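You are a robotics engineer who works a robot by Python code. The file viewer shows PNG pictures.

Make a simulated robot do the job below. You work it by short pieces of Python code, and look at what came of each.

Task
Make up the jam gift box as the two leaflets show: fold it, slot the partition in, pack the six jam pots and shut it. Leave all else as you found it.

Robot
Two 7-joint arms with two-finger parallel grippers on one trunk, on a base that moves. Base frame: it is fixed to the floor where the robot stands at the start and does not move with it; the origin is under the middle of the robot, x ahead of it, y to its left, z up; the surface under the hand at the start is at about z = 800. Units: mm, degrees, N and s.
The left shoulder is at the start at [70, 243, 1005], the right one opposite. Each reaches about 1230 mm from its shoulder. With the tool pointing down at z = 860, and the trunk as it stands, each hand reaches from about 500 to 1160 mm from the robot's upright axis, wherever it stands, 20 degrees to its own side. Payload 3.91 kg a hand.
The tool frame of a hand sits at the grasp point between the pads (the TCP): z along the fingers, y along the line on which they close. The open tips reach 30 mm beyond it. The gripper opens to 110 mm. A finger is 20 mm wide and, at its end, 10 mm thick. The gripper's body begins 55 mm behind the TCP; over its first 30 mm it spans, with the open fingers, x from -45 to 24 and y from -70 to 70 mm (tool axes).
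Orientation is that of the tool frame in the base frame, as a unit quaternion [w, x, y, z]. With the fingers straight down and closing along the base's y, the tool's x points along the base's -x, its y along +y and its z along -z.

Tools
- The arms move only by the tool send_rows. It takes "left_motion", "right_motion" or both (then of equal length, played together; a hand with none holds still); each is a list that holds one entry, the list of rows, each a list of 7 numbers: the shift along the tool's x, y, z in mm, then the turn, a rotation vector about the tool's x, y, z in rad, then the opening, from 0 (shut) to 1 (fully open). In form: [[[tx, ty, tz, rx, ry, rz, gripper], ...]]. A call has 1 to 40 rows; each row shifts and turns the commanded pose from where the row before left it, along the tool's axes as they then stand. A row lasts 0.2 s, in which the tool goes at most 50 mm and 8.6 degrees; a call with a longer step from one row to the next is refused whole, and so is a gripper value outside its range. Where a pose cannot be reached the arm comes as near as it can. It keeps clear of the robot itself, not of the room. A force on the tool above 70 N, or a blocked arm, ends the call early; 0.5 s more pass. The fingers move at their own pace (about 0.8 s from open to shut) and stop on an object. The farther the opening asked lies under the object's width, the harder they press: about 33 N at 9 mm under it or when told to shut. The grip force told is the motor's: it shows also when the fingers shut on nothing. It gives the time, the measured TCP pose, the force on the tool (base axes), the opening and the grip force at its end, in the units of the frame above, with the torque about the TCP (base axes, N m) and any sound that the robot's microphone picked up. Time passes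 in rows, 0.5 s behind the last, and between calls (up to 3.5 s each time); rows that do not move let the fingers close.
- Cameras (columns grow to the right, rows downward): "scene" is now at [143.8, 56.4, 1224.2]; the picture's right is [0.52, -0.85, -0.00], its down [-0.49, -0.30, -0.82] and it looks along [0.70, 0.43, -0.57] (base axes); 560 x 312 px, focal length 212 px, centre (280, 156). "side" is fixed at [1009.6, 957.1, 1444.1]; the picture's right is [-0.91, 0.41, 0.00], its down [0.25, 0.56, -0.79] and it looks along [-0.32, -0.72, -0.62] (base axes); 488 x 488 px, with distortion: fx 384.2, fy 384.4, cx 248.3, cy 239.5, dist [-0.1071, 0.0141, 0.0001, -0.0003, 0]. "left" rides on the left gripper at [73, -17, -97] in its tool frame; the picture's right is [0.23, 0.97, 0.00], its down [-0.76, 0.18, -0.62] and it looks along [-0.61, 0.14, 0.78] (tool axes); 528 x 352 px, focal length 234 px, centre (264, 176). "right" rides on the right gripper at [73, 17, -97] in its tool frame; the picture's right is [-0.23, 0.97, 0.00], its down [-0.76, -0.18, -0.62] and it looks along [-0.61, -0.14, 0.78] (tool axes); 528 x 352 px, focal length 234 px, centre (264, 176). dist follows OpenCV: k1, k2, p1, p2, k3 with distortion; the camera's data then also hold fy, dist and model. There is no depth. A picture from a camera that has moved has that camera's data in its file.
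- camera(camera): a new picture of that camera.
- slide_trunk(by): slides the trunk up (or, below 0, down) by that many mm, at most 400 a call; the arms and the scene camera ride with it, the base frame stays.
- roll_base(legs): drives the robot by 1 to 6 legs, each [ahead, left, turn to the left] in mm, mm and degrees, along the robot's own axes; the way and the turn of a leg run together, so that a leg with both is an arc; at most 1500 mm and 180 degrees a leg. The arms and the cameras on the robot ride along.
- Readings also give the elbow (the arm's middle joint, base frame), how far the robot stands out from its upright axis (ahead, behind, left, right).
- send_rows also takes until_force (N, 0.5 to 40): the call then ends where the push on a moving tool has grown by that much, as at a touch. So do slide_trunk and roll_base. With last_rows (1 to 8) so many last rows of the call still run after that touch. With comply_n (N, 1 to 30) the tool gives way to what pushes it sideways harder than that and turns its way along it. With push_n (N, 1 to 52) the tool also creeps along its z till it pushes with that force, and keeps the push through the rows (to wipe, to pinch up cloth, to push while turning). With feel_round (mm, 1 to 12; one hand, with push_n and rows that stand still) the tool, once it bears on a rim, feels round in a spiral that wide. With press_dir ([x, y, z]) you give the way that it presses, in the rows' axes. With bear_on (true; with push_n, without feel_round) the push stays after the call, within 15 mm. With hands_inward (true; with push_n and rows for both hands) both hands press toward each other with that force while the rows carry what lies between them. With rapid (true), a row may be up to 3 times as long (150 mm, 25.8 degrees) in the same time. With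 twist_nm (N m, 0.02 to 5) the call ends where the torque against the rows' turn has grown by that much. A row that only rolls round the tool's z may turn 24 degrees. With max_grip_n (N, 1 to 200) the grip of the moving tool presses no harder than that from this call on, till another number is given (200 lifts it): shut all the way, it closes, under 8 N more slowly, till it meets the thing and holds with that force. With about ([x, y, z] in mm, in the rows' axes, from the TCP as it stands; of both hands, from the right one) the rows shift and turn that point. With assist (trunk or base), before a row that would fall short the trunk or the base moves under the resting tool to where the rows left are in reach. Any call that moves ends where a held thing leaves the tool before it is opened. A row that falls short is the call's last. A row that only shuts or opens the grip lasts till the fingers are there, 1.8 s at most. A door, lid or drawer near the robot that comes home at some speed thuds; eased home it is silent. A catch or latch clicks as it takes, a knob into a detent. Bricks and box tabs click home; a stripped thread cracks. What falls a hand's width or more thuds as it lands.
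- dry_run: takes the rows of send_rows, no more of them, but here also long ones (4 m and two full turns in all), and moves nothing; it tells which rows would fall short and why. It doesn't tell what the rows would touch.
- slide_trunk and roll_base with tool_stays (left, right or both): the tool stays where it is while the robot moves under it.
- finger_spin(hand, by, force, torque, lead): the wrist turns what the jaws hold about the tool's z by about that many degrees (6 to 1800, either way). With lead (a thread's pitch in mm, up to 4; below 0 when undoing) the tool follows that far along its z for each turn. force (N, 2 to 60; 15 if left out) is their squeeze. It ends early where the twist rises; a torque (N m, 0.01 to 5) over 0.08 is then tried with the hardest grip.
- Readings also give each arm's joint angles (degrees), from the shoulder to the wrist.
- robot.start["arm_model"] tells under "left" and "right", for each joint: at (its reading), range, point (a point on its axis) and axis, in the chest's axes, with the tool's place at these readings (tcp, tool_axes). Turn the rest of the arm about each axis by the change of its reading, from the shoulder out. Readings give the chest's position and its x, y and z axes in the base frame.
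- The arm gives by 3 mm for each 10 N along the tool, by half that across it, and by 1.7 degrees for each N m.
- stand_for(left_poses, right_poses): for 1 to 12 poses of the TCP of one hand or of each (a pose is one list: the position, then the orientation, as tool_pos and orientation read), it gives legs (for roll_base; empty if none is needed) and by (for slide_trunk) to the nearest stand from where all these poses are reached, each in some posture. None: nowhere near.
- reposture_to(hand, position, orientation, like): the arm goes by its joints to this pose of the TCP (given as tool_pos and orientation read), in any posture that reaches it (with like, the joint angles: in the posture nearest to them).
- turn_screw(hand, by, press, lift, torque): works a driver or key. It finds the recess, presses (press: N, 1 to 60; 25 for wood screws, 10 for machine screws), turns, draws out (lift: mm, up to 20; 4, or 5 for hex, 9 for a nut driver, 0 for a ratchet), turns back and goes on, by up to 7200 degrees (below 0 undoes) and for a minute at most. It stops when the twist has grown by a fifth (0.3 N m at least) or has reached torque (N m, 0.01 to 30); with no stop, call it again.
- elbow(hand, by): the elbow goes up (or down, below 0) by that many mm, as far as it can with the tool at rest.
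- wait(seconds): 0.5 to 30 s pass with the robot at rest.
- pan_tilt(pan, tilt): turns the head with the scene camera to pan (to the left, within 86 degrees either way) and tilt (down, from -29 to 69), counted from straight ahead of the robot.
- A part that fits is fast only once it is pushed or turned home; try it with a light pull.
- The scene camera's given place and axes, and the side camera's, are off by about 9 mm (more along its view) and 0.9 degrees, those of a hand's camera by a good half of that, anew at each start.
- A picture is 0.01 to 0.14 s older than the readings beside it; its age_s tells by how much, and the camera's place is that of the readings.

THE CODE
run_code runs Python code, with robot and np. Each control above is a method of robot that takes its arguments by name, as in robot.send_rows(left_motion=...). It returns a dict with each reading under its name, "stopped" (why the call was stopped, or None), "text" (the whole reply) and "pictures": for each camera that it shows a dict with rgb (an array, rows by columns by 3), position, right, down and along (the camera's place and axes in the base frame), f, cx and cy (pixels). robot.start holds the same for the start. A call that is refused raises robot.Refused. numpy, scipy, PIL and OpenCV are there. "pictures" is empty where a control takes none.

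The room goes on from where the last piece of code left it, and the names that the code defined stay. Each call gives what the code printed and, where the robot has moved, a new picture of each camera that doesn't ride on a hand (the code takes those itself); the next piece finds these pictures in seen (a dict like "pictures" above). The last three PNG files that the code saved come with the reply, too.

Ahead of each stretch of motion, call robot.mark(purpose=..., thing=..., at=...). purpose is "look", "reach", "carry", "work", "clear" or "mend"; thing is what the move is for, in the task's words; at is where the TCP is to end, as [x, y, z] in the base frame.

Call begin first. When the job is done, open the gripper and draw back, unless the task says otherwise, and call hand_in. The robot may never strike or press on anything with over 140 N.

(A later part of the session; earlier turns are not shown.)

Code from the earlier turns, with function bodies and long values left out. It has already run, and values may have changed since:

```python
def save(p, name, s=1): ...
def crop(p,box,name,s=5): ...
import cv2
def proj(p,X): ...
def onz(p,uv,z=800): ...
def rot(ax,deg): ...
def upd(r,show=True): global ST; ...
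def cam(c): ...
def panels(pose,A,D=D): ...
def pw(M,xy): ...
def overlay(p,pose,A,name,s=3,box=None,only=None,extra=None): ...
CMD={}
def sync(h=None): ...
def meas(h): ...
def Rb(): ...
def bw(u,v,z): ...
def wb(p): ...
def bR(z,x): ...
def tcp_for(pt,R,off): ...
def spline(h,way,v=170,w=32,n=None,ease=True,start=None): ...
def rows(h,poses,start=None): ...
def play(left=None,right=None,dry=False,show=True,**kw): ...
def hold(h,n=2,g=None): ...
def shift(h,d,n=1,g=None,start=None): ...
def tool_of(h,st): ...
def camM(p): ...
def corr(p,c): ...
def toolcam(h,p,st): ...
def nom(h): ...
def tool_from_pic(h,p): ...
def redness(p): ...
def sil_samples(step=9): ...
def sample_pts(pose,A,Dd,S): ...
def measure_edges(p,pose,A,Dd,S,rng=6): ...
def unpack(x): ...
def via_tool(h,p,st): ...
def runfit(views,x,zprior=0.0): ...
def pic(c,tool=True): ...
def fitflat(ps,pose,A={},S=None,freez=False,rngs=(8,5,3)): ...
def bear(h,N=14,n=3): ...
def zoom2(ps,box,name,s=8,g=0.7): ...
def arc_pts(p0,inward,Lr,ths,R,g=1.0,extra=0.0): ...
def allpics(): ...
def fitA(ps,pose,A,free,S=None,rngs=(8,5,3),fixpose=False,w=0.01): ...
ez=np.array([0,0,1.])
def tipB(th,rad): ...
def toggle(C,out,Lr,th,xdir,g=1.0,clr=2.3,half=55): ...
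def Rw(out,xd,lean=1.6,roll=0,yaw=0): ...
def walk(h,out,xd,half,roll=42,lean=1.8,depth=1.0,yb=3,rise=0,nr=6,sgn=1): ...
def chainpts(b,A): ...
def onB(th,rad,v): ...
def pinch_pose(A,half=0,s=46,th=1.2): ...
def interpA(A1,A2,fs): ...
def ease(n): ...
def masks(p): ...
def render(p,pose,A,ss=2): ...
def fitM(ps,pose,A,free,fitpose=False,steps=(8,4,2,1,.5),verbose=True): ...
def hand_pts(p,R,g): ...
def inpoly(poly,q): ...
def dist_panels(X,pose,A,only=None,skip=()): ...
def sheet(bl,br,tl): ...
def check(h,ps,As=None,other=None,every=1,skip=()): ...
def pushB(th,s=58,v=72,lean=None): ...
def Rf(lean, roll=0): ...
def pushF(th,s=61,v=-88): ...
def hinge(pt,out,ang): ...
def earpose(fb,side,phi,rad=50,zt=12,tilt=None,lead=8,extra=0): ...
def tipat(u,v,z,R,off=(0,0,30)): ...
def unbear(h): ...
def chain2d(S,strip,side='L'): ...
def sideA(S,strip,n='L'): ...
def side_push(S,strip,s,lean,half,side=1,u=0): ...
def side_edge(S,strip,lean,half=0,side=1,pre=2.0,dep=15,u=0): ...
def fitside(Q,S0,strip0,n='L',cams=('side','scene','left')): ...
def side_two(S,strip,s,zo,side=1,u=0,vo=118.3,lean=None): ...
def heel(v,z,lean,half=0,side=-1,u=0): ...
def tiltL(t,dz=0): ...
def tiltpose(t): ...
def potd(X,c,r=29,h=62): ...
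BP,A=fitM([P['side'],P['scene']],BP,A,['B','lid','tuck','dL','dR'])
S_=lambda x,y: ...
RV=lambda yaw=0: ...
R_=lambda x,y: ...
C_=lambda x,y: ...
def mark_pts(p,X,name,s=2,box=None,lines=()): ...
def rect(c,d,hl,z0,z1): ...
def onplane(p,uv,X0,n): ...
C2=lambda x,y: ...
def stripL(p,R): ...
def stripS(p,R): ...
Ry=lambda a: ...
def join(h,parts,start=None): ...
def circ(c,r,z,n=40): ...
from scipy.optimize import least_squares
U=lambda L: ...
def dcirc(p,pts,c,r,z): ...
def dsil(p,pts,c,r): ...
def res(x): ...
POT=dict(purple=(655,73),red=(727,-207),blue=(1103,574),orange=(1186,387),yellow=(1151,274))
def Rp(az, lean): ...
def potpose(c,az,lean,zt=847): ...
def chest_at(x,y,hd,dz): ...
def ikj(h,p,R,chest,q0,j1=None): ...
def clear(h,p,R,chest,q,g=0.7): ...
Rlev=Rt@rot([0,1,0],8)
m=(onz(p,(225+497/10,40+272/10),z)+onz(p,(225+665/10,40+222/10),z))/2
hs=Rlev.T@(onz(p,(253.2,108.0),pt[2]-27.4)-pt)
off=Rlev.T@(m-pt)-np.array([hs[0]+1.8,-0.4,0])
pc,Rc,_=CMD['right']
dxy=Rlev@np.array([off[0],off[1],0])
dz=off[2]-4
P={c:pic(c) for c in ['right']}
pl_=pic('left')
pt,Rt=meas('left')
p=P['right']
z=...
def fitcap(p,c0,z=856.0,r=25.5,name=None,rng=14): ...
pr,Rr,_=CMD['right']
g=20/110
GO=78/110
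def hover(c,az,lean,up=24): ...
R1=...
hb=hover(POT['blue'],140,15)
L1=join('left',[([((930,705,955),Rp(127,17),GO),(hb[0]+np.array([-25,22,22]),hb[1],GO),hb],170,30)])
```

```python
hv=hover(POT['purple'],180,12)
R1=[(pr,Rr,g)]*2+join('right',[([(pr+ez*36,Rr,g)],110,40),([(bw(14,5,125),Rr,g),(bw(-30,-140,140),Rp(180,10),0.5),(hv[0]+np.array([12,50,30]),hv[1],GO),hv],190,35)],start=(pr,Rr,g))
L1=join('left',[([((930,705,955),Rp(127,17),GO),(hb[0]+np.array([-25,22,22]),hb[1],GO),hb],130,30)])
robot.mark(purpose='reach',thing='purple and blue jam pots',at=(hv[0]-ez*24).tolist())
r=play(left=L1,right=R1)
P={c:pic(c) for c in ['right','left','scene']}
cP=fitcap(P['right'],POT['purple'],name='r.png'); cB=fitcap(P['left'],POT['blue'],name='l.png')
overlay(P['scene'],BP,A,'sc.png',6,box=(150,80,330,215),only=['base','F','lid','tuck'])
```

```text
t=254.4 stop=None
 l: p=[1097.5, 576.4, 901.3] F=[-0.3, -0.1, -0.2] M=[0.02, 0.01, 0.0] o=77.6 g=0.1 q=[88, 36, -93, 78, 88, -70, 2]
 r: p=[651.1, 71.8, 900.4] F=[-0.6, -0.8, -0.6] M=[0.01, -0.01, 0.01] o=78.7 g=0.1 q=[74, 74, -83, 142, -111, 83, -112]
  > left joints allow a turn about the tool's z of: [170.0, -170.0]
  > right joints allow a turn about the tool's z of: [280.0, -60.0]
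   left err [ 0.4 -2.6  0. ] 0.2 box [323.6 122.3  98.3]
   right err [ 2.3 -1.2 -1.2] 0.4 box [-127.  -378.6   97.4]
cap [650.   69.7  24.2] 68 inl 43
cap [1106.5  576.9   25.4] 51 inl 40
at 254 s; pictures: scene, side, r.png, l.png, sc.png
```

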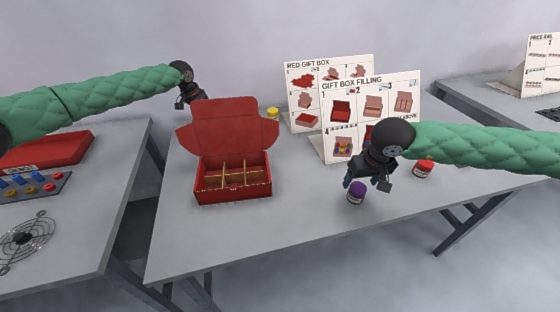

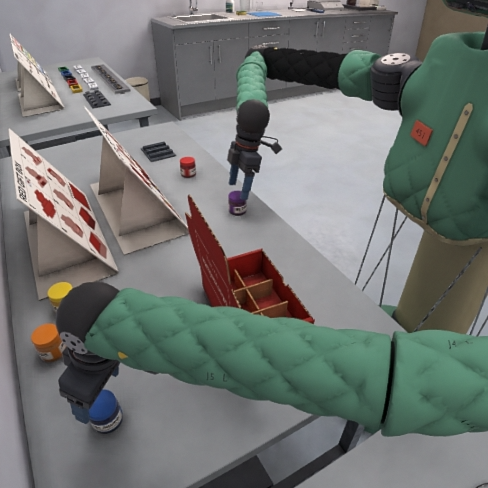

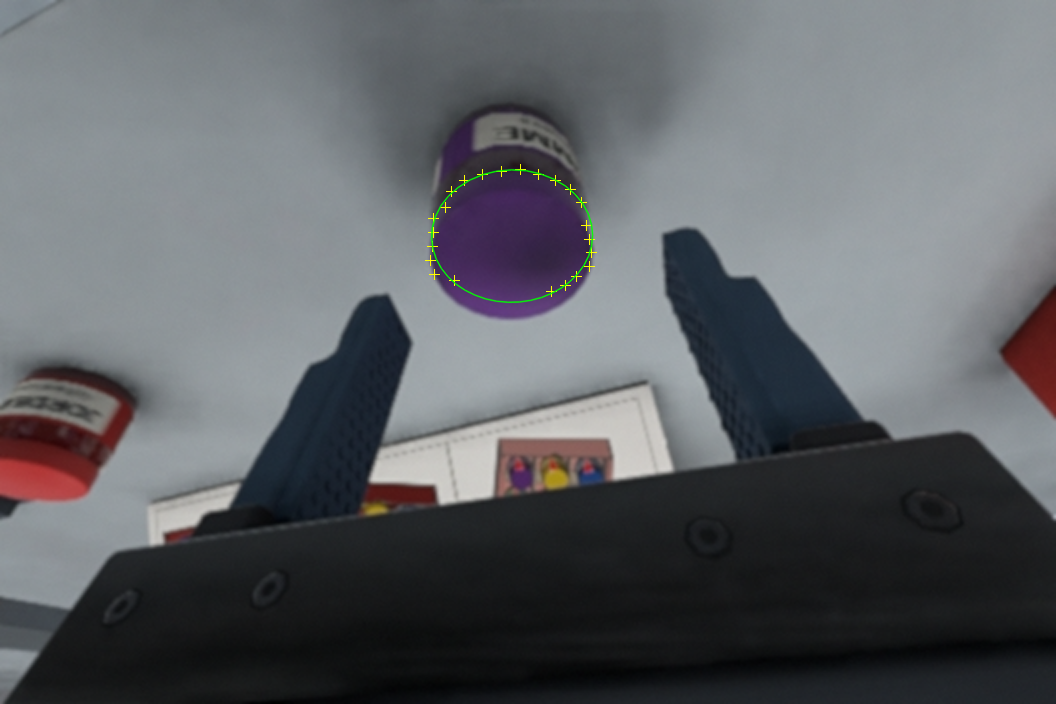

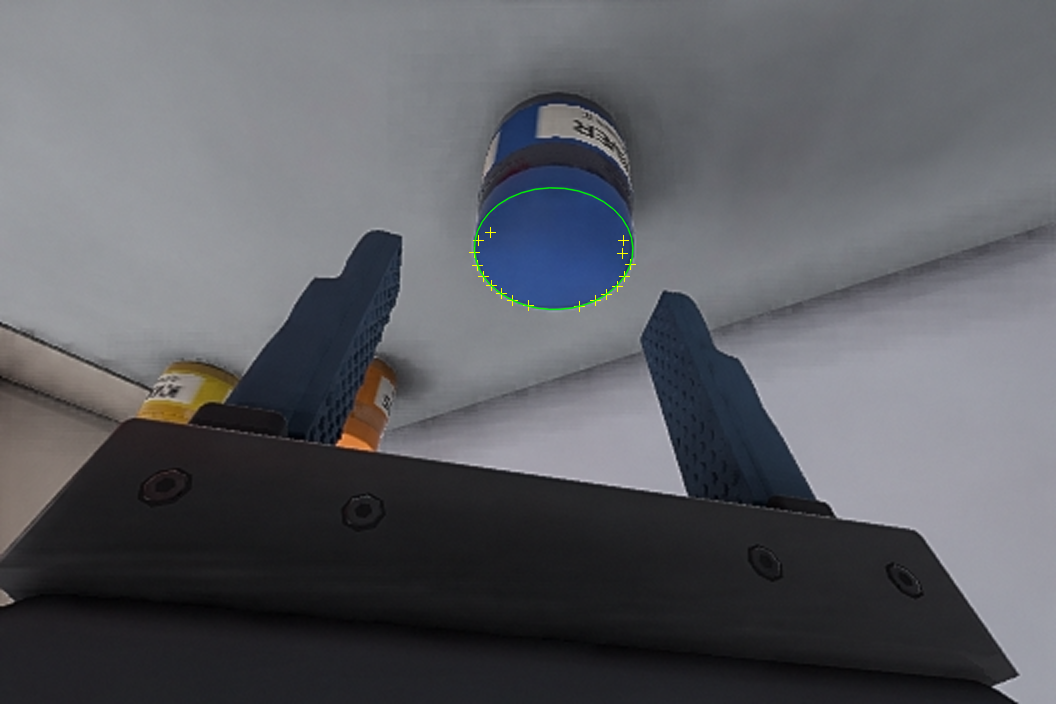

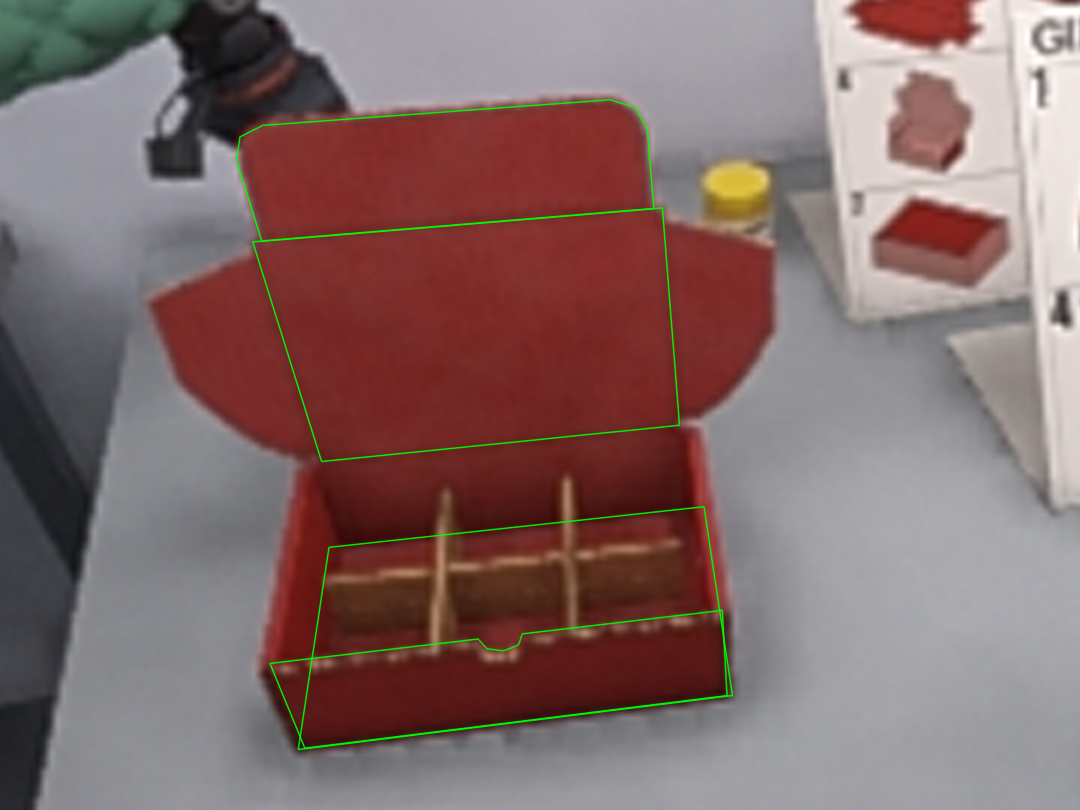

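```python
def fitcap(p,c0,z=856.0,r=25.5,name=None,rng=9,fitz=True):
    im=cv2.GaussianBlur(p['rgb'].astype(np.float32),(0,0),0.6); c=np.array(c0[:2],float); z0=z
    def samp(X,zz):
        uv=(proj(p,np.concatenate([X,np.full(X.shape[:-1]+(1,),zz)],-1))-0.5).astype(np.float32)
        ok=(uv[...,0]>0)&(uv[...,0]<im.shape[1]-1)&(uv[...,1]>0)&(uv[...,1]<im.shape[0]-1)
        return cv2.remap(im,uv[...,0],uv[...,1],cv2.INTER_LINEAR),ok,uv+0.5
    for it,w in enumerate((rng,4,2.5)):
        away=c-p['position'][:2]; a0=np.arctan2(away[1],away[0]); obs=[]
        for dz,t in ((0,a0+np.radians(np.arange(-72,73,4))),(-10.5,a0+np.pi+np.radians(np.arange(-60,61,8)))):
            if it==0 and dz: continue
            dirs=np.stack([np.cos(t),np.sin(t)],1); rr=np.arange(r-w,r+w,0.2); v,ok,uv=samp(c+dirs[:,None,:]*rr[None,:,None],z+dz)
            gd=np.linalg.norm(np.gradient(v,axis=1),axis=-1); gd=cv2.GaussianBlur(gd,(7,1),1.5)
            for i in range(len(t)):
                k=np.argmax(gd[i])
                if ok[i].all() and 0<k<len(rr)-1 and gd[i,k]>1.0: obs.append((uv[i,k],dz))
        def f(x): return np.r_[[np.linalg.norm(onz(p,uv,x[2]+dz)[:2]-x[:2])-r for uv,dz in obs],(0.25 if fitz else 10)*(x[2]-z0)]
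        s=least_squares(f,[*c,z],loss='cauchy',f_scale=0.4); c=s.x[:2]; z=s.x[2]
    if name: mark_pts(p,[onz(p,uv,z+dz) for uv,dz in obs[::2]],name,2,lines=[circ(c,r,z)])
    print('cap',np.round(s.x,1),len(obs),'inl',int((abs(s.fun[:-1])<0.6).sum()))
    return np.r_[c,z]
cP=fitcap(P['right'],(654,70),name='r.png'); cB=fitcap(P['left'],cB,name='l.png')
print(fitcap(P['right'],(654,70),fitz=False),fitcap(P['left'],cB,fitz=False))
```

```text
cap [657.6  67.5 855. ] 52 inl 49
cap [1106.3  577.1  855.9] 53 inl 52
cap [656.6  67.7 856. ] 52 inl 47
cap [1106.2  577.1  856. ] 53 inl 51
[656.63  67.75 855.99] [1106.23  577.14  856.  ]
at 254 s; pictures: r.png, l.png
```

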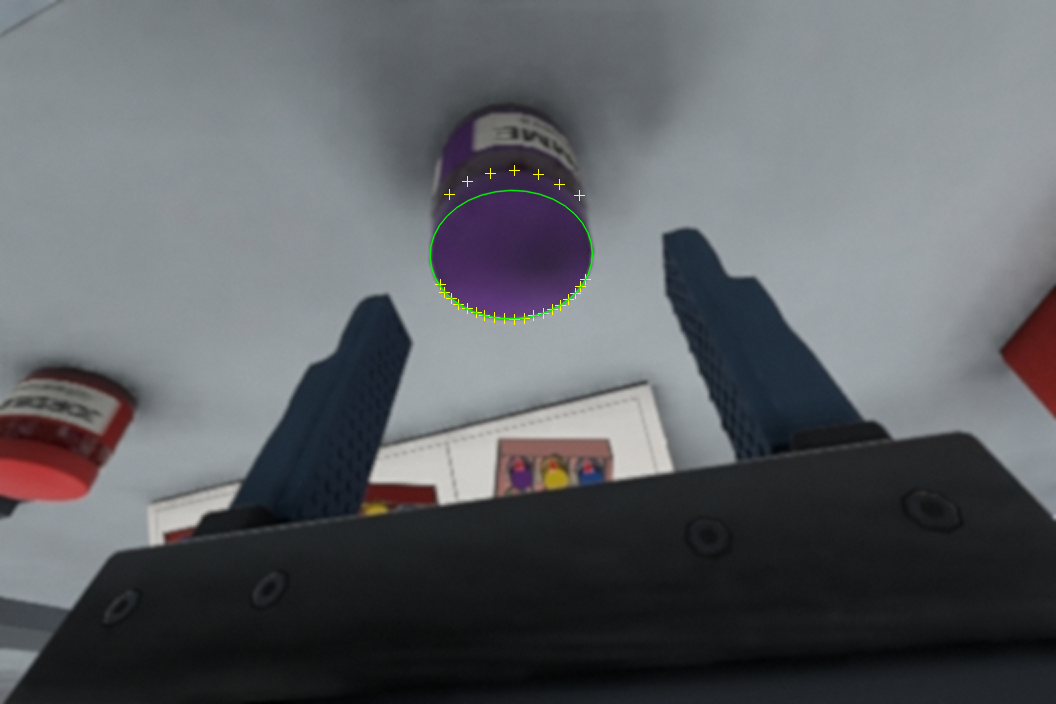

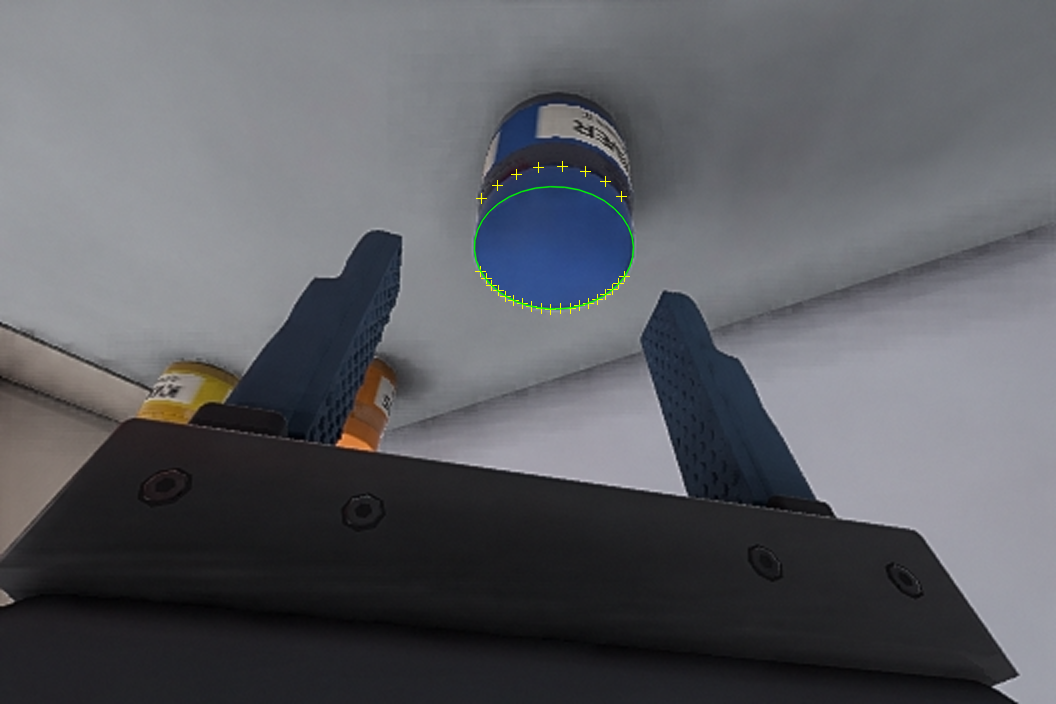

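```python
HELD={}
def grasp_rows(h,c,az,lean,dep=7.8):
    sync(h); R=Rp(az,lean); aw=-np.array([np.cos(np.radians(az)),np.sin(np.radians(az)),0])
    pg=tcp_for(np.array([c[0],c[1],c[2]-dep])+aw*1.0,R,[0,0,30])
    ps=spline(h,[(pg+ez*12,R,68/110),(pg,R,62/110)],n=4); ps+=[(pg,R,0.0)]
    return ps
def note_held(h,c):
    p,R=meas(h); o=R.T@(np.array(c)-p); o[1]=0; HELD[h]=o; print(h,'cap top in tool',o)
def potat(h,u,v,zb,R):  # TCP so that the held pot's bottom is at box (u,v,zb)
    return tcp_for(bw(u,v,zb+55.5),R,HELD[h])
def potpts(h,q):
    c=q[0]+q[1]@HELD[h]; return np.concatenate([circ(c,26.5,c[2]-d,16) for d in (0,28,55.5)])
R1=grasp_rows('right',(657.3,67.6,855.3),180,12); L1=grasp_rows('left',cB,140,15)
robot.mark(purpose='reach',thing='purple and blue jam pots',at=R1[-1][0].tolist())
r=play(left=L1,right=R1,max_grip_n=200)
note_held('right',(657.3,67.6,855.3)); note_held('left',cB)
if 47<r['right_opening']<53 and 47<r['left_opening']<53:
    R12=Rf(12); R15=Rf(15); pr=CMD['right'][0]; pl=CMD['left'][0]
    R1=join('right',[([(pr+np.array([2,6,30]),None,0)],90,30),([(pr+np.array([25,90,82]),R12,0),(potat('right',-37,-130,88,R12),R12,0),(potat('right',-34,-70,78,R12),R12,0)],160,30)])
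    L1=join('left',[([(pl+np.array([-4,4,30]),None,0)],90,30),([((1020,665,960),Rp(147,15),0),((890,715,975),Rp(162,15),0),(potat('left',-30,255,100,R15),R15,0)],160,30)])
    print(len(R1),len(L1),[dist_panels(potpts('right',q),BP,A)[0] for q in R1],[dist_panels(np.concatenate([potpts('left',q)]+list(hand_pts(q[0],q[1],.46).values())),BP,A)[0] for q in L1])
    rr=play(left=L1,right=R1,dry=True)
```

```text
t=257.3 stop=None
 l: p=[1100.6, 582.5, 876.8] F=[0.1, 0.3, -0.4] M=[-0.01, -0.03, 0.02] o=52.6 g=33.4 q=[86, 36, -93, 77, 88, -68, 1]
 r: p=[650.5, 68.2, 876.9] F=[0.5, 1.0, 0.2] M=[-0.04, -0.04, 0.01] o=52.0 g=32.9 q=[72, 74, -84, 141, -113, 82, -112]
  > left joints allow a turn about the tool's z of: [170.0, -170.0]
  > right joints allow a turn about the tool's z of: [280.0, -60.0]
   left err [-0.5  1.1 -0.3] 0.2 box [326.7 128.4  73.8]
   right err [-1.6  0.6  0.1] 0.3 box [-127.6 -382.1   73.9]
right cap top in tool [-2.28  0.   22.53]
left cap top in tool [-2.25  0.   22.21]
14 16 [242, 238, 228, 203, 172, 143, 116, 88, 61, 35, 19, 18, 13, 15] [120, 118, 113, 103, 97, 95, 76, 60, 53, 54, 54, 56, 66, 83, 104, 116]
every row is in reach
at 257 s; pictures: scene, side
```

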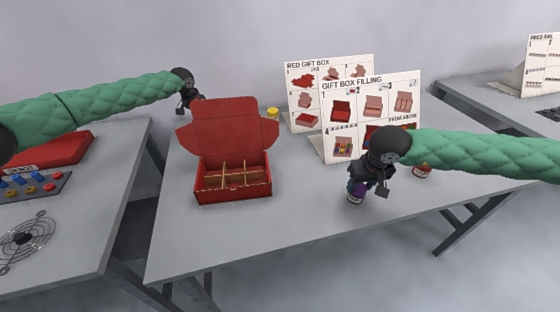

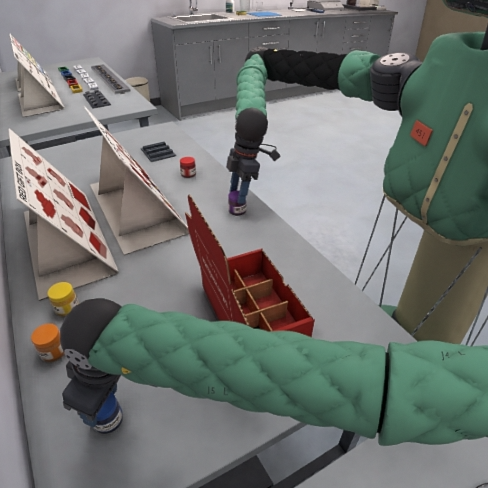

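```python
robot.mark(purpose='carry',thing='purple jam pot',at=potat('right',-34,-65,0,R12).tolist())
r=play(left=L1,right=R1)
P={c:pic(c) for c in ['right','left','scene']}
PART=dict(u=0.5,v0=-96.5,v1=98.5,s=(-34.2,36.8))
def partlines():
    return [[bw(PART['u'],PART['v0'],45),bw(PART['u'],PART['v1'],45)]]+[[bw(PART['u']-62.5,s,45),bw(PART['u']+62.5,s,45)] for s in PART['s']]+[[bw(-72,-106,69),bw(-72,106,69),bw(74,106,69),bw(74,-106,69),bw(-72,-106,69)]]
def heldlines(h):
    p,R=meas(h); c=p+R@HELD[h]; return [circ(c,25.5,c[2]),circ(c,26.5,c[2]-52)]
mark_pts(P['right'],[],'r.png',2,lines=partlines()+heldlines('right')); mark_pts(P['left'],[],'l.png',2,lines=heldlines('left'))
```

```text
t=261.6 stop=None
 l: p=[735.5, 707.7, 979.7] F=[0.3, -0.5, -1.5] M=[0.02, 0.03, 0.0] o=52.6 g=32.5 q=[92, 71, -91, 133, 77, -83, 62]
 r: p=[733.8, 382.0, 958.9] F=[0.3, -0.4, -1.9] M=[-0.02, -0.02, 0.02] o=52.0 g=32.9 q=[82, 32, -84, 125, -107, 96, -89]
  > left joints allow a turn about the tool's z of: [230.0, -110.0]
  > right joints allow a turn about the tool's z of: [270.0, -80.0]
   left err [0.6 1.6 0.3] 0.4 box [-37.3 256.6 176.7]
   right err [-0.8  0.9  0.8] 0.2 box [-41.7 -69.1 155.9]
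at 262 s; pictures: scene, side, r.png, l.png
```

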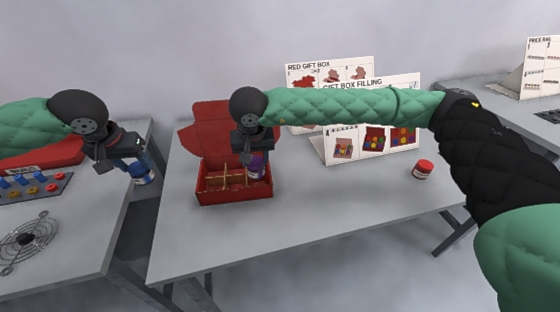

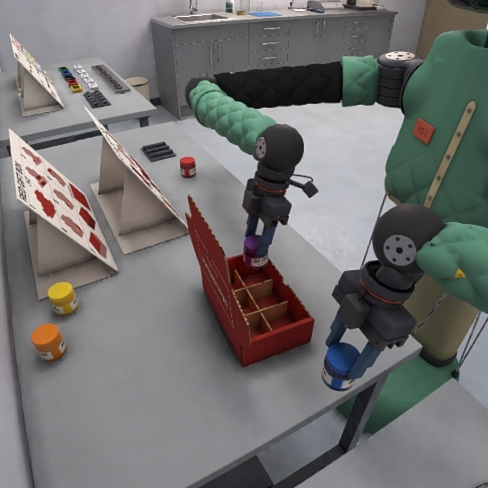

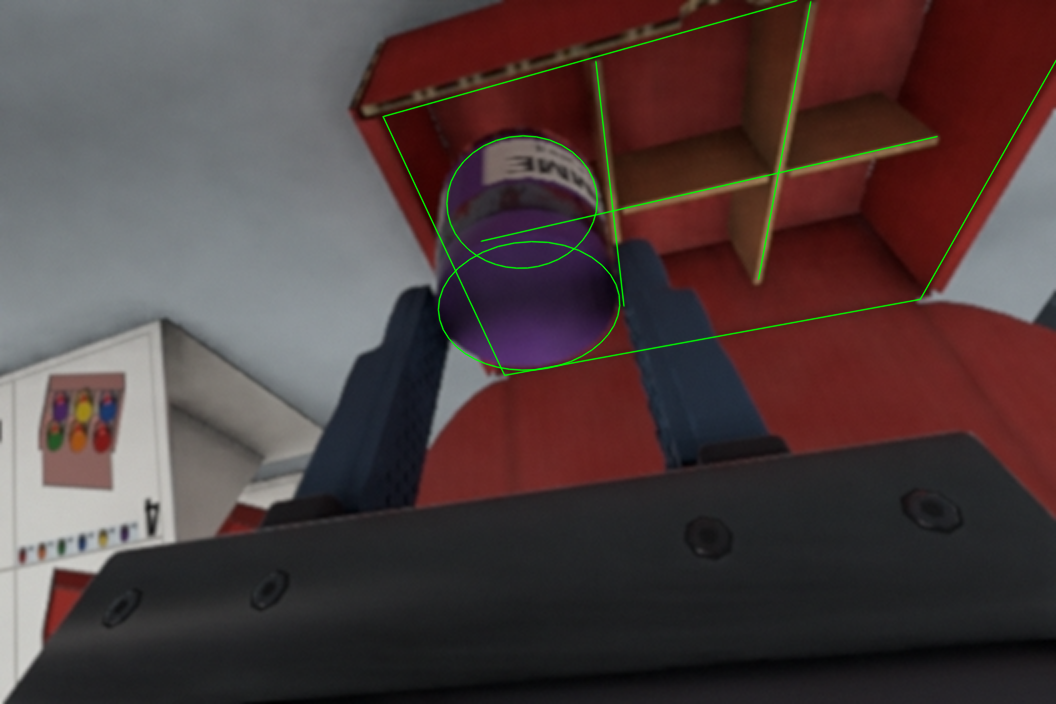

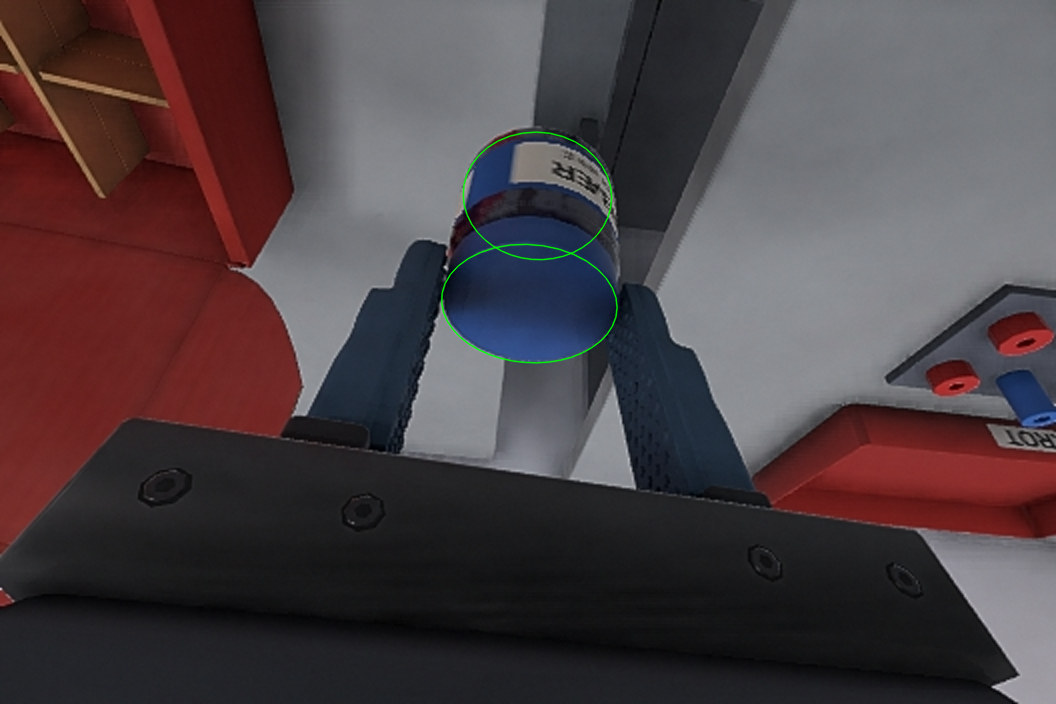

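```python
def lower_pot(h,u,v_in,v_end,R,other=None):
    sync(h); CMD[h]=(CMD[h][0],CMD[h][1],0.0)
    ps=join(h,[([(potat(h,u,v_in,48,R),R,0)],80,30),([(potat(h,u,(v_in+v_end)/2,36,R),R,0),(potat(h,u,v_end,24,R),R,0),(potat(h,u,v_end,5,R),R,0)],55,30)])
    r=play(**{h:ps},show=False)
    if r['stopped'] or r[h+'_ft_force'][2]>3: upd(r); return r
    r=play(**{h:shift(h,[0,0,-7.5],3)},until_force=2.5)
    p,Rm=meas(h); print('pot bottom at',np.round(wb(p+Rm@HELD[h])-[0,0,55.5],1))
    return r
robot.mark(purpose='carry',thing='purple jam pot',at=potat('right',-33,-65.5,0,R12).tolist())
r=lower_pot('right',-33,-70,-65.5,R12)
P={c:pic(c) for c in ['right']}
mark_pts(P['right'],[],'r.png',2,lines=partlines()+heldlines('right'))
```

```text
t=264.6 stop=stopped in row 3 (right hand): the force on the tool changed by as much as was asked; the commanded pose now lies on the row's line, as far along as the tool got
 l: p=[735.7, 707.9, 979.5] F=[0.2, -1.4, -2.3] M=[0.04, 0.02, 0.0] o=52.6 g=32.9 q=[93, 71, -91, 132, 78, -83, 62]
 r: p=[735.3, 384.8, 880.6] F=[-0.3, -0.3, -2.9] M=[-0.01, -0.02, -0.02] o=52.0 g=33.0 q=[78, 32, -87, 124, -113, 93, -89]
  > right joints allow a turn about the tool's z of: [270.0, -90.0]
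  > stopped in row 3 (right hand): the force on the tool changed by as much as was asked; the commanded pose now lies on the row's line, as far along as the tool got
   right err [0. 0. 0.] 0.0 box [-40.2 -66.3  77.6]
pot bottom at [-33.4 -66.3   0.5]
at 265 s; pictures: scene, side, r.png
```

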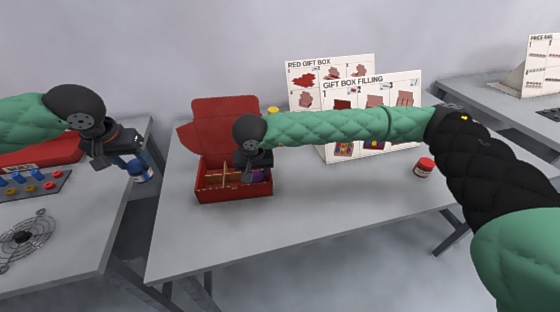

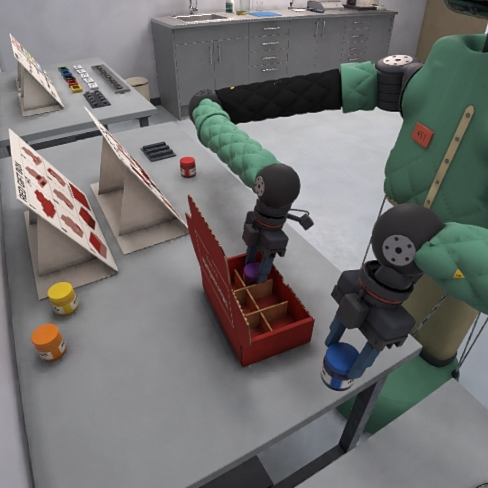

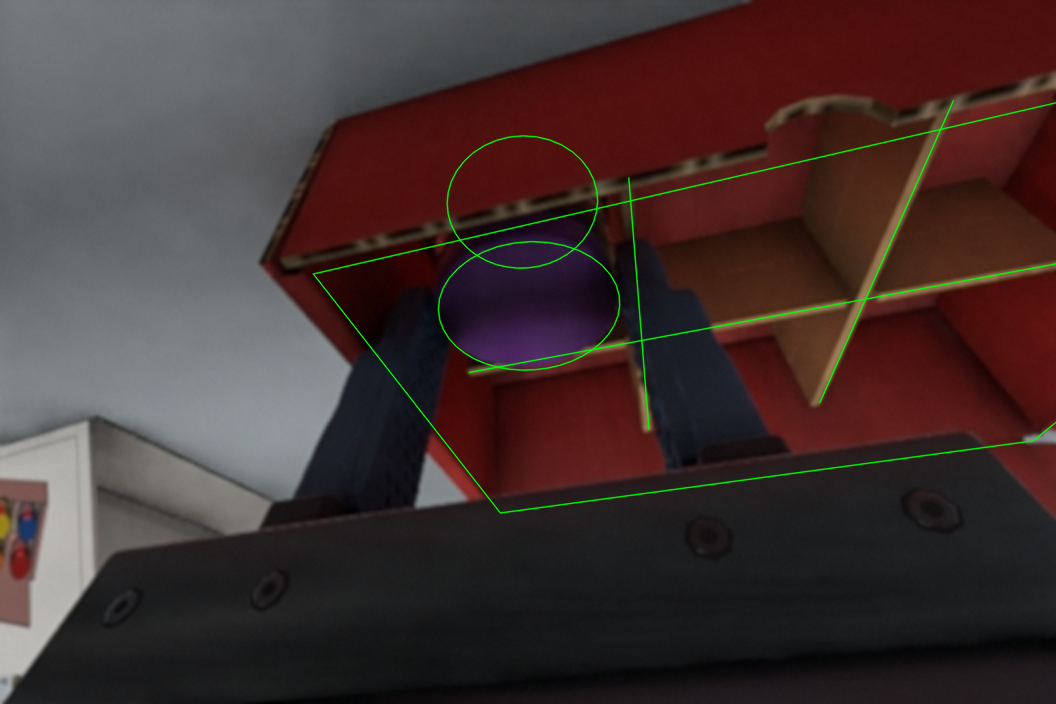

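```python
def release_rows(h,w=57.5):
    p,R,_=CMD[h]; g=w/110
    return [(p,R,g)]*2,(p,R,g)
hv=hover((727.5,-208),180,12)
R0_,st=release_rows('right'); pr=st[0]
R1=R0_+join('right',[([(pr+ez*30,None,None)],85,30),([(pr+np.array([0,-40,68]),None,0.6),((722,100,950),R12,GO),(hv[0]+np.array([0,60,30]),hv[1],GO),hv],200,30)],start=st)
sync('left'); CMD['left']=(CMD['left'][0],CMD['left'][1],0.0)
L1=hold('left',4,0.0)+join('left',[([(potat('left',-33,130,90,R15),R15,0),(potat('left',-34,71,78,R15),R15,0)],110,30)])
print(len(R1),len(L1)); check('right',R1,other=L1,every=3)
robot.mark(purpose='carry',thing='blue jam pot',at=potat('left',-33,66,0,R15).tolist())
r=play(left=L1,right=R1)
P={c:pic(c) for c in ['right','left','scene']}
cR=fitcap(P['right'],(727.5,-208),name='r.png')
mark_pts(P['left'],[],'l.png',2,lines=partlines()+heldlines('left'))
```

```text
21 14
0 [-40 -66  78] fing (0, 'rR') body (58, 'rR') cam (92, 'F') arm (114, 'tuck') hands 187 leaf 186 zmin 49 q [78, 32, -88, 123, -113, 93, -90] 
3 [-40 -66 101] fing (3, 'iR') body (81, 'rR') cam (113, 'F') arm (115, 'tuck') hands 184 leaf 193 zmin 72 q [79, 32, -86, 123, -111, 94, -90] 
6 [ -42 -146  146] fing (46, 'rR') body (94, 'dR') cam (156, 'rR') arm (135, 'tuck') hands 211 leaf 178 zmin 117 q [81, 41, -83, 128, -106, 94, -95] 
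9 [ -51 -263  147] fing (110, 'SR') body (125, 'dR') cam (195, 'SR') arm (195, 'dR') hands 265 leaf 121 zmin 118 q [81, 56, -82, 132, -105, 91, -104] 
12 [ -56 -381  147] fing (203, 'dR') body (193, 'dR') cam (280, 'SR') arm (264, 'dR') hands 322 leaf 123 zmin 118 q [80, 70, -81, 133, -104, 86, -117] 
15 [ -58 -497  141] fing (304, 'dR') body (292, 'dR') cam (367, 'dR') arm (351, 'dR') hands 428 leaf 132 zmin 112 q [79, 81, -81, 129, -102, 81, -131] 
18 [ -59 -608  126] fing (408, 'dR') body (395, 'dR') cam (461, 'dR') arm (443, 'dR') hands 539 leaf 136 zmin 98 q [78, 89, -82, 123, -100, 76, -145] 
20 [ -59 -659   99] fing (456, 'dR') body (443, 'dR') cam (506, 'dR') arm (483, 'dR') hands 590 leaf 128 zmin 70 q [76, 91, -84, 119, -99, 72, -151] 
t=270.3 stop=None
 l: p=[732.7, 521.4, 955.8] F=[0.6, 0.1, -1.0] M=[-0.01, 0.01, 0.03] o=52.6 g=33.7 q=[90, 50, -92, 132, 73, -87, 84]
 r: p=[721.7, -207.2, 902.2] F=[0.5, 0.5, 0.1] M=[0.05, 0.0, 0.0] o=77.6 g=0.0 q=[70, 92, -78, 120, -100, 72, -150]
  > left joints allow a turn about the tool's z of: [260.0, -90.0]
  > right joints allow a turn about the tool's z of: [320.0, -20.0]
   left err [ 0.3 -0.6 -1.6] 0.3 box [-41.7  70.4 152.8]
   right err [0.4 0.8 0.6] 0.4 box [ -58.8 -658.1   99.2]
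cap [ 729.  -208.9  855. ] 52 inl 50
at 270 s; pictures: scene, side, r.png, l.png
```

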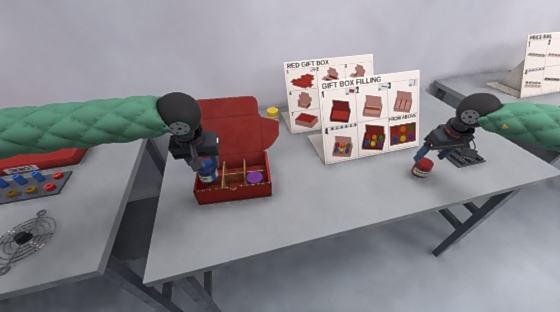

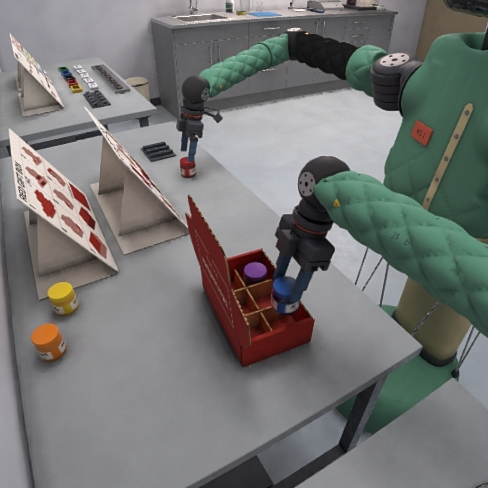

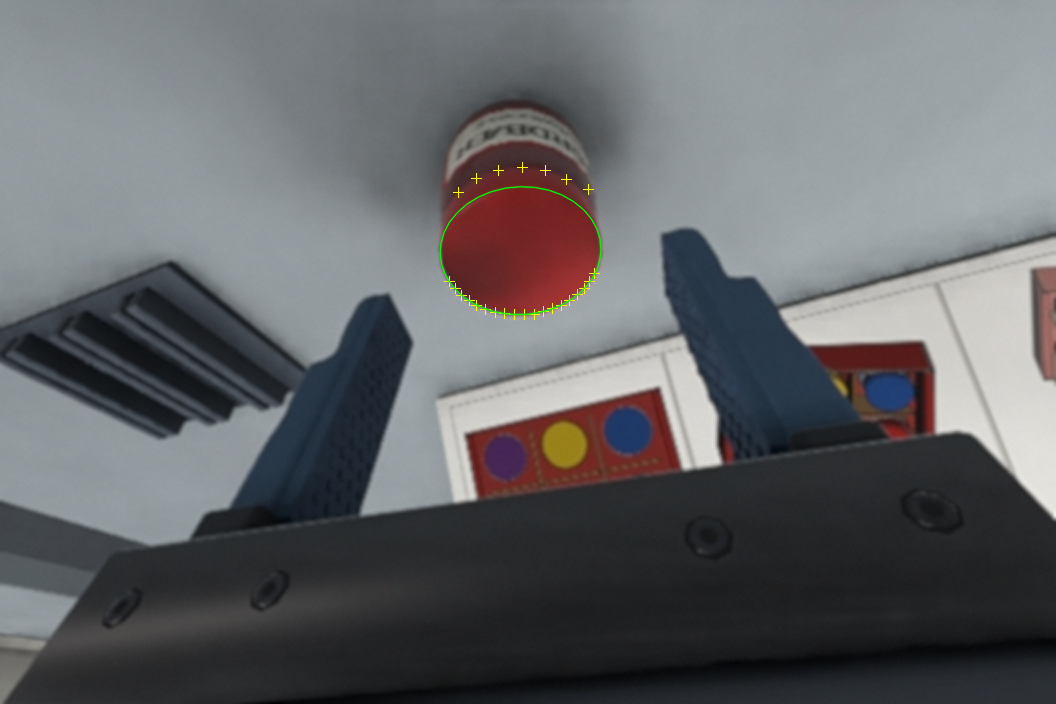

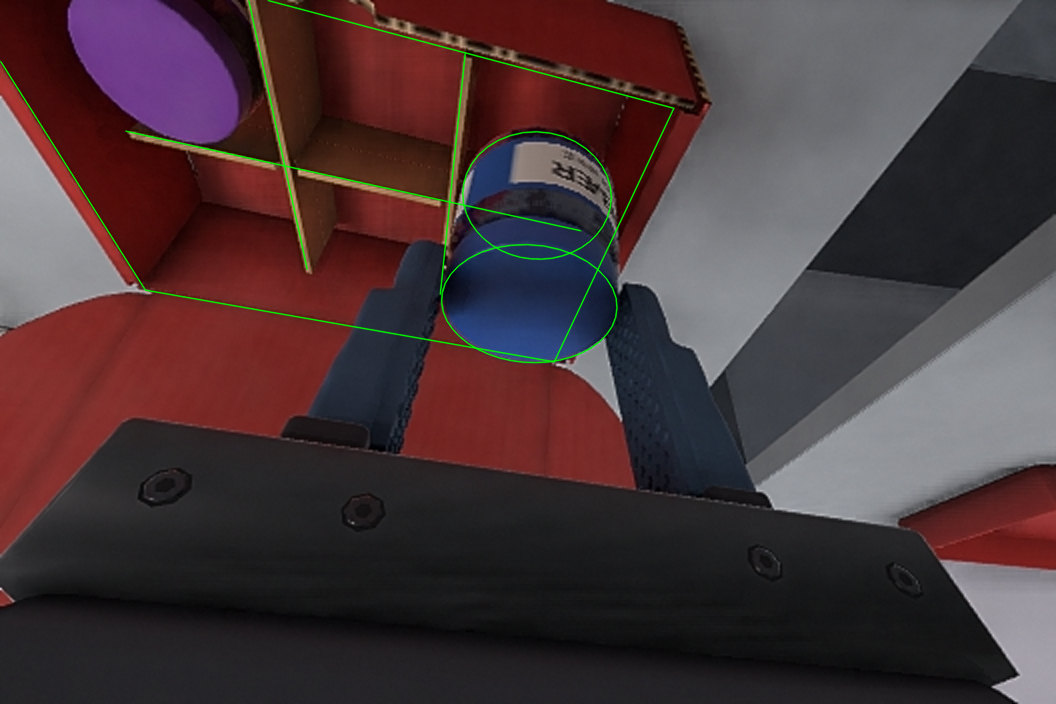

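```python
def lower_pot(h,u,v_in,v_end,R,**other):
    sync(h); CMD[h]=(CMD[h][0],CMD[h][1],0.0)
    ps=join(h,[([(potat(h,u,v_in,48,R),R,0)],80,30),([(potat(h,u,(v_in+v_end)/2,36,R),R,0),(potat(h,u,v_end,24,R),R,0),(potat(h,u,v_end,5,R),R,0)],55,30)])
    r=play(**{h:ps},**other,show=False)
    if r['stopped'] or r[h+'_ft_force'][2]>3: upd(r); return r
    r=play(**{h:shift(h,[0,0,-7.5],3)},until_force=2.5)
    p,Rm=meas(h); print('pot bottom at',np.round(wb(p+Rm@HELD[h])-[0,0,55.5],1))
    return r
R1=grasp_rows('right',cR,180,12)
robot.mark(purpose='carry',thing='blue jam pot',at=potat('left',-33,66.8,0,R15).tolist())
r=lower_pot('left',-33,71.5,66.8,R15,right=R1)
note_held('right',cR)
P={c:pic(c) for c in ['left','right']}
mark_pts(P['left'],[],'l.png',2,lines=partlines()+heldlines('left')); mark_pts(P['right'],[],'r.png',2,lines=heldlines('right'))
```

```text
t=273.4 stop=stopped in row 3 (left hand): the force on the tool changed by as much as was asked; the commanded pose now lies on the row's line, as far along as the tool got
 l: p=[733.9, 516.5, 881.1] F=[0.6, -0.3, -2.2] M=[0.02, 0.03, 0.0] o=52.6 g=32.8 q=[85, 49, -96, 131, 66, -83, 84]
 r: p=[724.4, -208.7, 879.8] F=[0.6, -1.5, 1.0] M=[-0.01, -0.02, 0.0] o=52.0 g=33.0 q=[79, 91, -90, 119, -101, 70, -151]
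  > left joints allow a turn about the tool's z of: [270.0, -90.0]
  > stopped in row 3 (left hand): the force on the tool changed by as much as was asked; the commanded pose now lies on the row's line, as far along as the tool got
   left err [0. 0. 0.] 0.0 box [-40.5  65.4  78.1]
pot bottom at [-32.6  65.5   1.7]
right cap top in tool [ 0.69  0.   25.17]
at 273 s; pictures: scene, side, l.png, r.png
```

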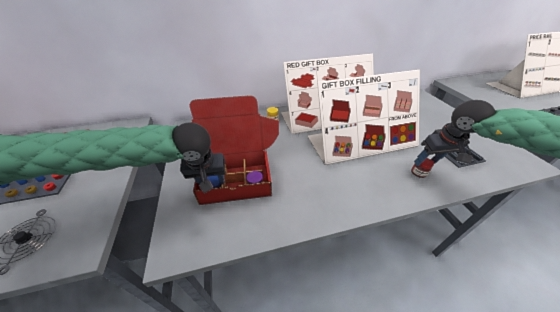

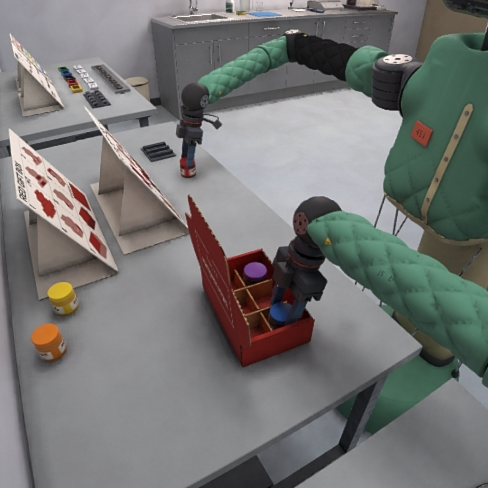

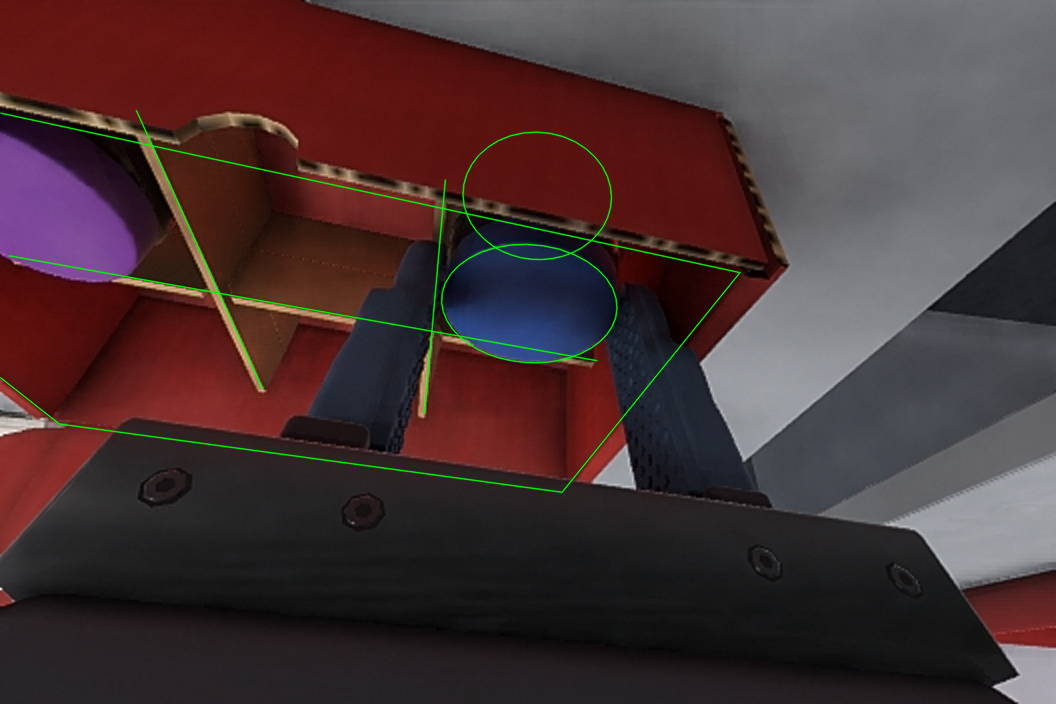

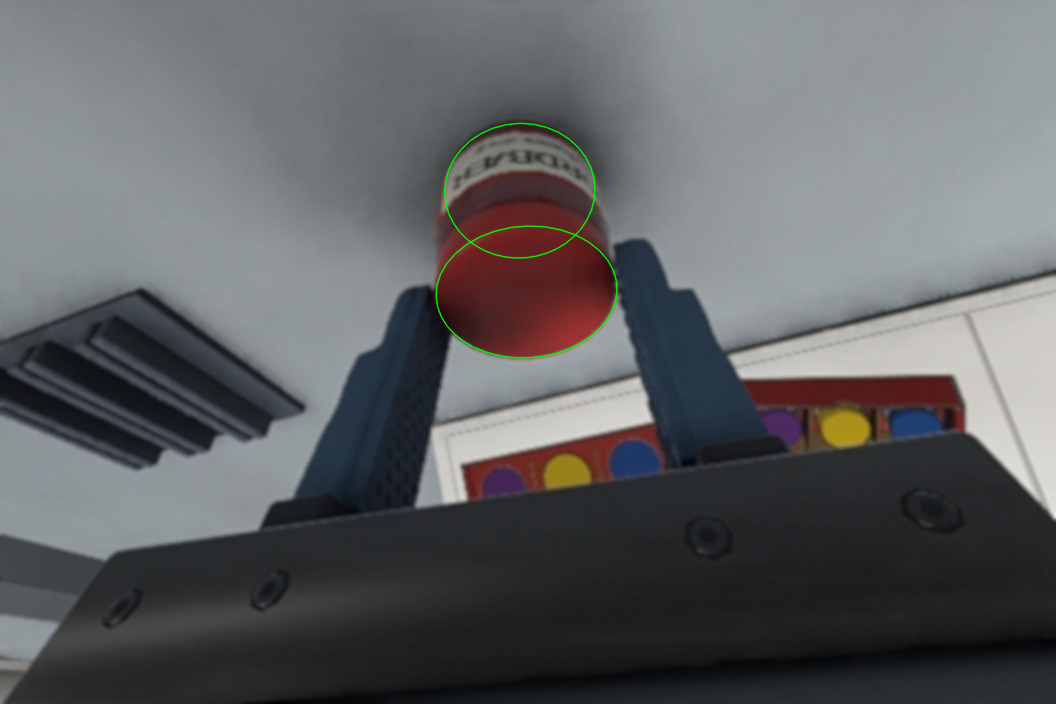

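```python
sync('right'); pr,Rr,_=CMD['right']; CMD['right']=(pr,Rr,52/110)
pg=pr+np.array([-1.5,0,-3.2])
R1=[(pr,Rr,58/110),(pr,Rr,58/110),(pg,Rr,58/110),(pg,Rr,58/110),(pg,Rr,0.0),(pg,Rr,0.0),(pg,Rr,0.0),(pg,Rr,0.0)]
L0_,st=release_rows('left'); pl=st[0]
Lw=(np.array([745,715,965.]),Rp(160,17),GO)
L1=L0_+join('left',[([(pl+ez*30,None,None)],85,30),([(pl+np.array([0,35,65]),None,0.6),Lw],170,30)],start=st)
robot.mark(purpose='reach',thing='red jam pot',at=pg.tolist())
r=play(left=L1,right=R1)
note_held('right',cR)
if 50<r['right_opening']<54:
    pr=CMD['right'][0]
    R1=join('right',[([(pr+np.array([0,6,30]),None,0)],90,30),([(pr+np.array([0,100,82]),R12,0),((740,170,968),R12,0),(potat('right',10,-80,92,R12),R12,0),(potat('right',30,40,86,R12),R12,0),(potat('right',34,71,78,R12),R12,0)],190,30)])
    print(len(R1),[dist_panels(potpts('right',q),BP,A)[0] for q in R1]); check('right',R1[-9:],every=2)
    rr=play(right=R1,dry=True)
```

```text
t=276.5 stop=None
 l: p=[742.5, 716.5, 963.8] F=[-0.3, 0.0, -0.1] M=[0.01, 0.02, 0.0] o=78.2 g=0.0 q=[89, 74, -90, 131, 78, -75, 38]
 r: p=[722.0, -208.6, 876.9] F=[-1.0, 0.5, -0.1] M=[-0.02, -0.03, -0.02] o=51.9 g=33.1 q=[78, 91, -90, 118, -101, 69, -151]
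  > left joints allow a turn about the tool's z of: [210.0, -130.0]
  > right joints allow a turn about the tool's z of: [320.0, -20.0]
   left err [-2.5  1.5 -1.2] 0.4 box [-30.2 265.4 160.8]
   right err [-0.9  0.1  0.3] 0.3 box [ -58.5 -659.5   73.9]
right cap top in tool [-2.18  0.   22.84]
23 [490, 484, 468, 433, 395, 361, 327, 293, 258, 223, 189, 156, 126, 95, 60, 31, 23, 23, 36, 32, 26, 20, 15]
0 [ -23 -200  167] fing (89, 'dR') body (87, 'dR') cam (180, 'rR') arm (149, 'tuck') hands 326 leaf 158 zmin 138 q [88, 47, -88, 127, -103, 89, -100] 
2 [  -7 -128  169] fing (69, 'rR') body (61, 'tuck') cam (168, 'tuck') arm (110, 'tuck') hands 254 leaf 186 zmin 140 q [88, 38, -88, 122, -103, 90, -96] 
4 [  8 -55 169] fing (58, 'lid') body (46, 'tuck') cam (153, 'tuck') arm (92, 'tuck') hands 182 leaf 203 zmin 140 q [88, 30, -89, 117, -103, 91, -93] 
6 [ 20  18 165] fing (46, 'lid') body (34, 'tuck') cam (141, 'tuck') arm (80, 'tuck') hands 112 leaf 190 zmin 136 q [88, 22, -89, 111, -103, 91, -91] 
8 [ 27  71 155] fing (38, 'lid') body (26, 'tuck') cam (133, 'tuck') arm (68, 'tuck') hands 64 leaf 179 zmin 126 q [87, 16, -89, 106, -104, 91, -91] 
every row is in reach
at 277 s; pictures: scene, side
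```

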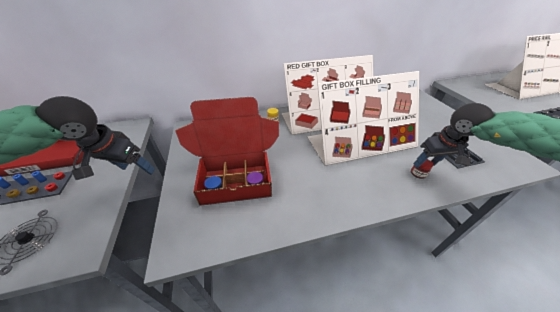

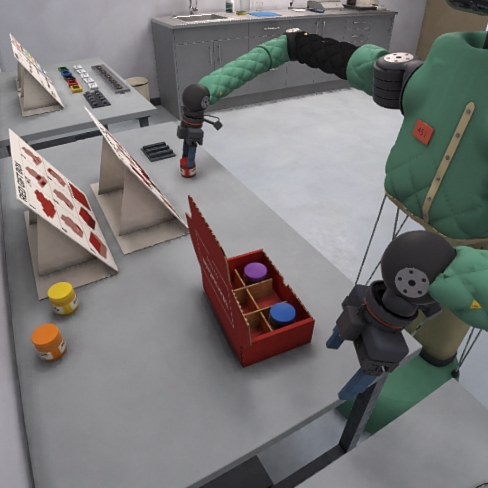

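```python
robot.mark(purpose='carry',thing='red jam pot',at=potat('right',34,66.8,0,R12).tolist())
r=play(right=R1)
P={c:pic(c) for c in ['right']}
mark_pts(P['right'],[],'r.png',2,lines=partlines()+heldlines('right'))
```

```text
t=282.2 stop=None
 l: p=[744.4, 718.8, 962.8] F=[0.9, -0.3, -0.1] M=[0.01, 0.0, 0.0] o=78.2 g=0.1 q=[91, 74, -91, 131, 80, -76, 38]
 r: p=[798.5, 524.4, 957.3] F=[0.6, 0.2, -1.9] M=[-0.01, 0.02, -0.01] o=51.9 g=32.9 q=[87, 17, -86, 108, -105, 93, -90]
  > right joints allow a turn about the tool's z of: [270.0, -80.0]
   right err [-3.   1.8 -1.1] 0.3 box [ 24.2  72.8 154.3]
at 282 s; pictures: scene, side, r.png
```

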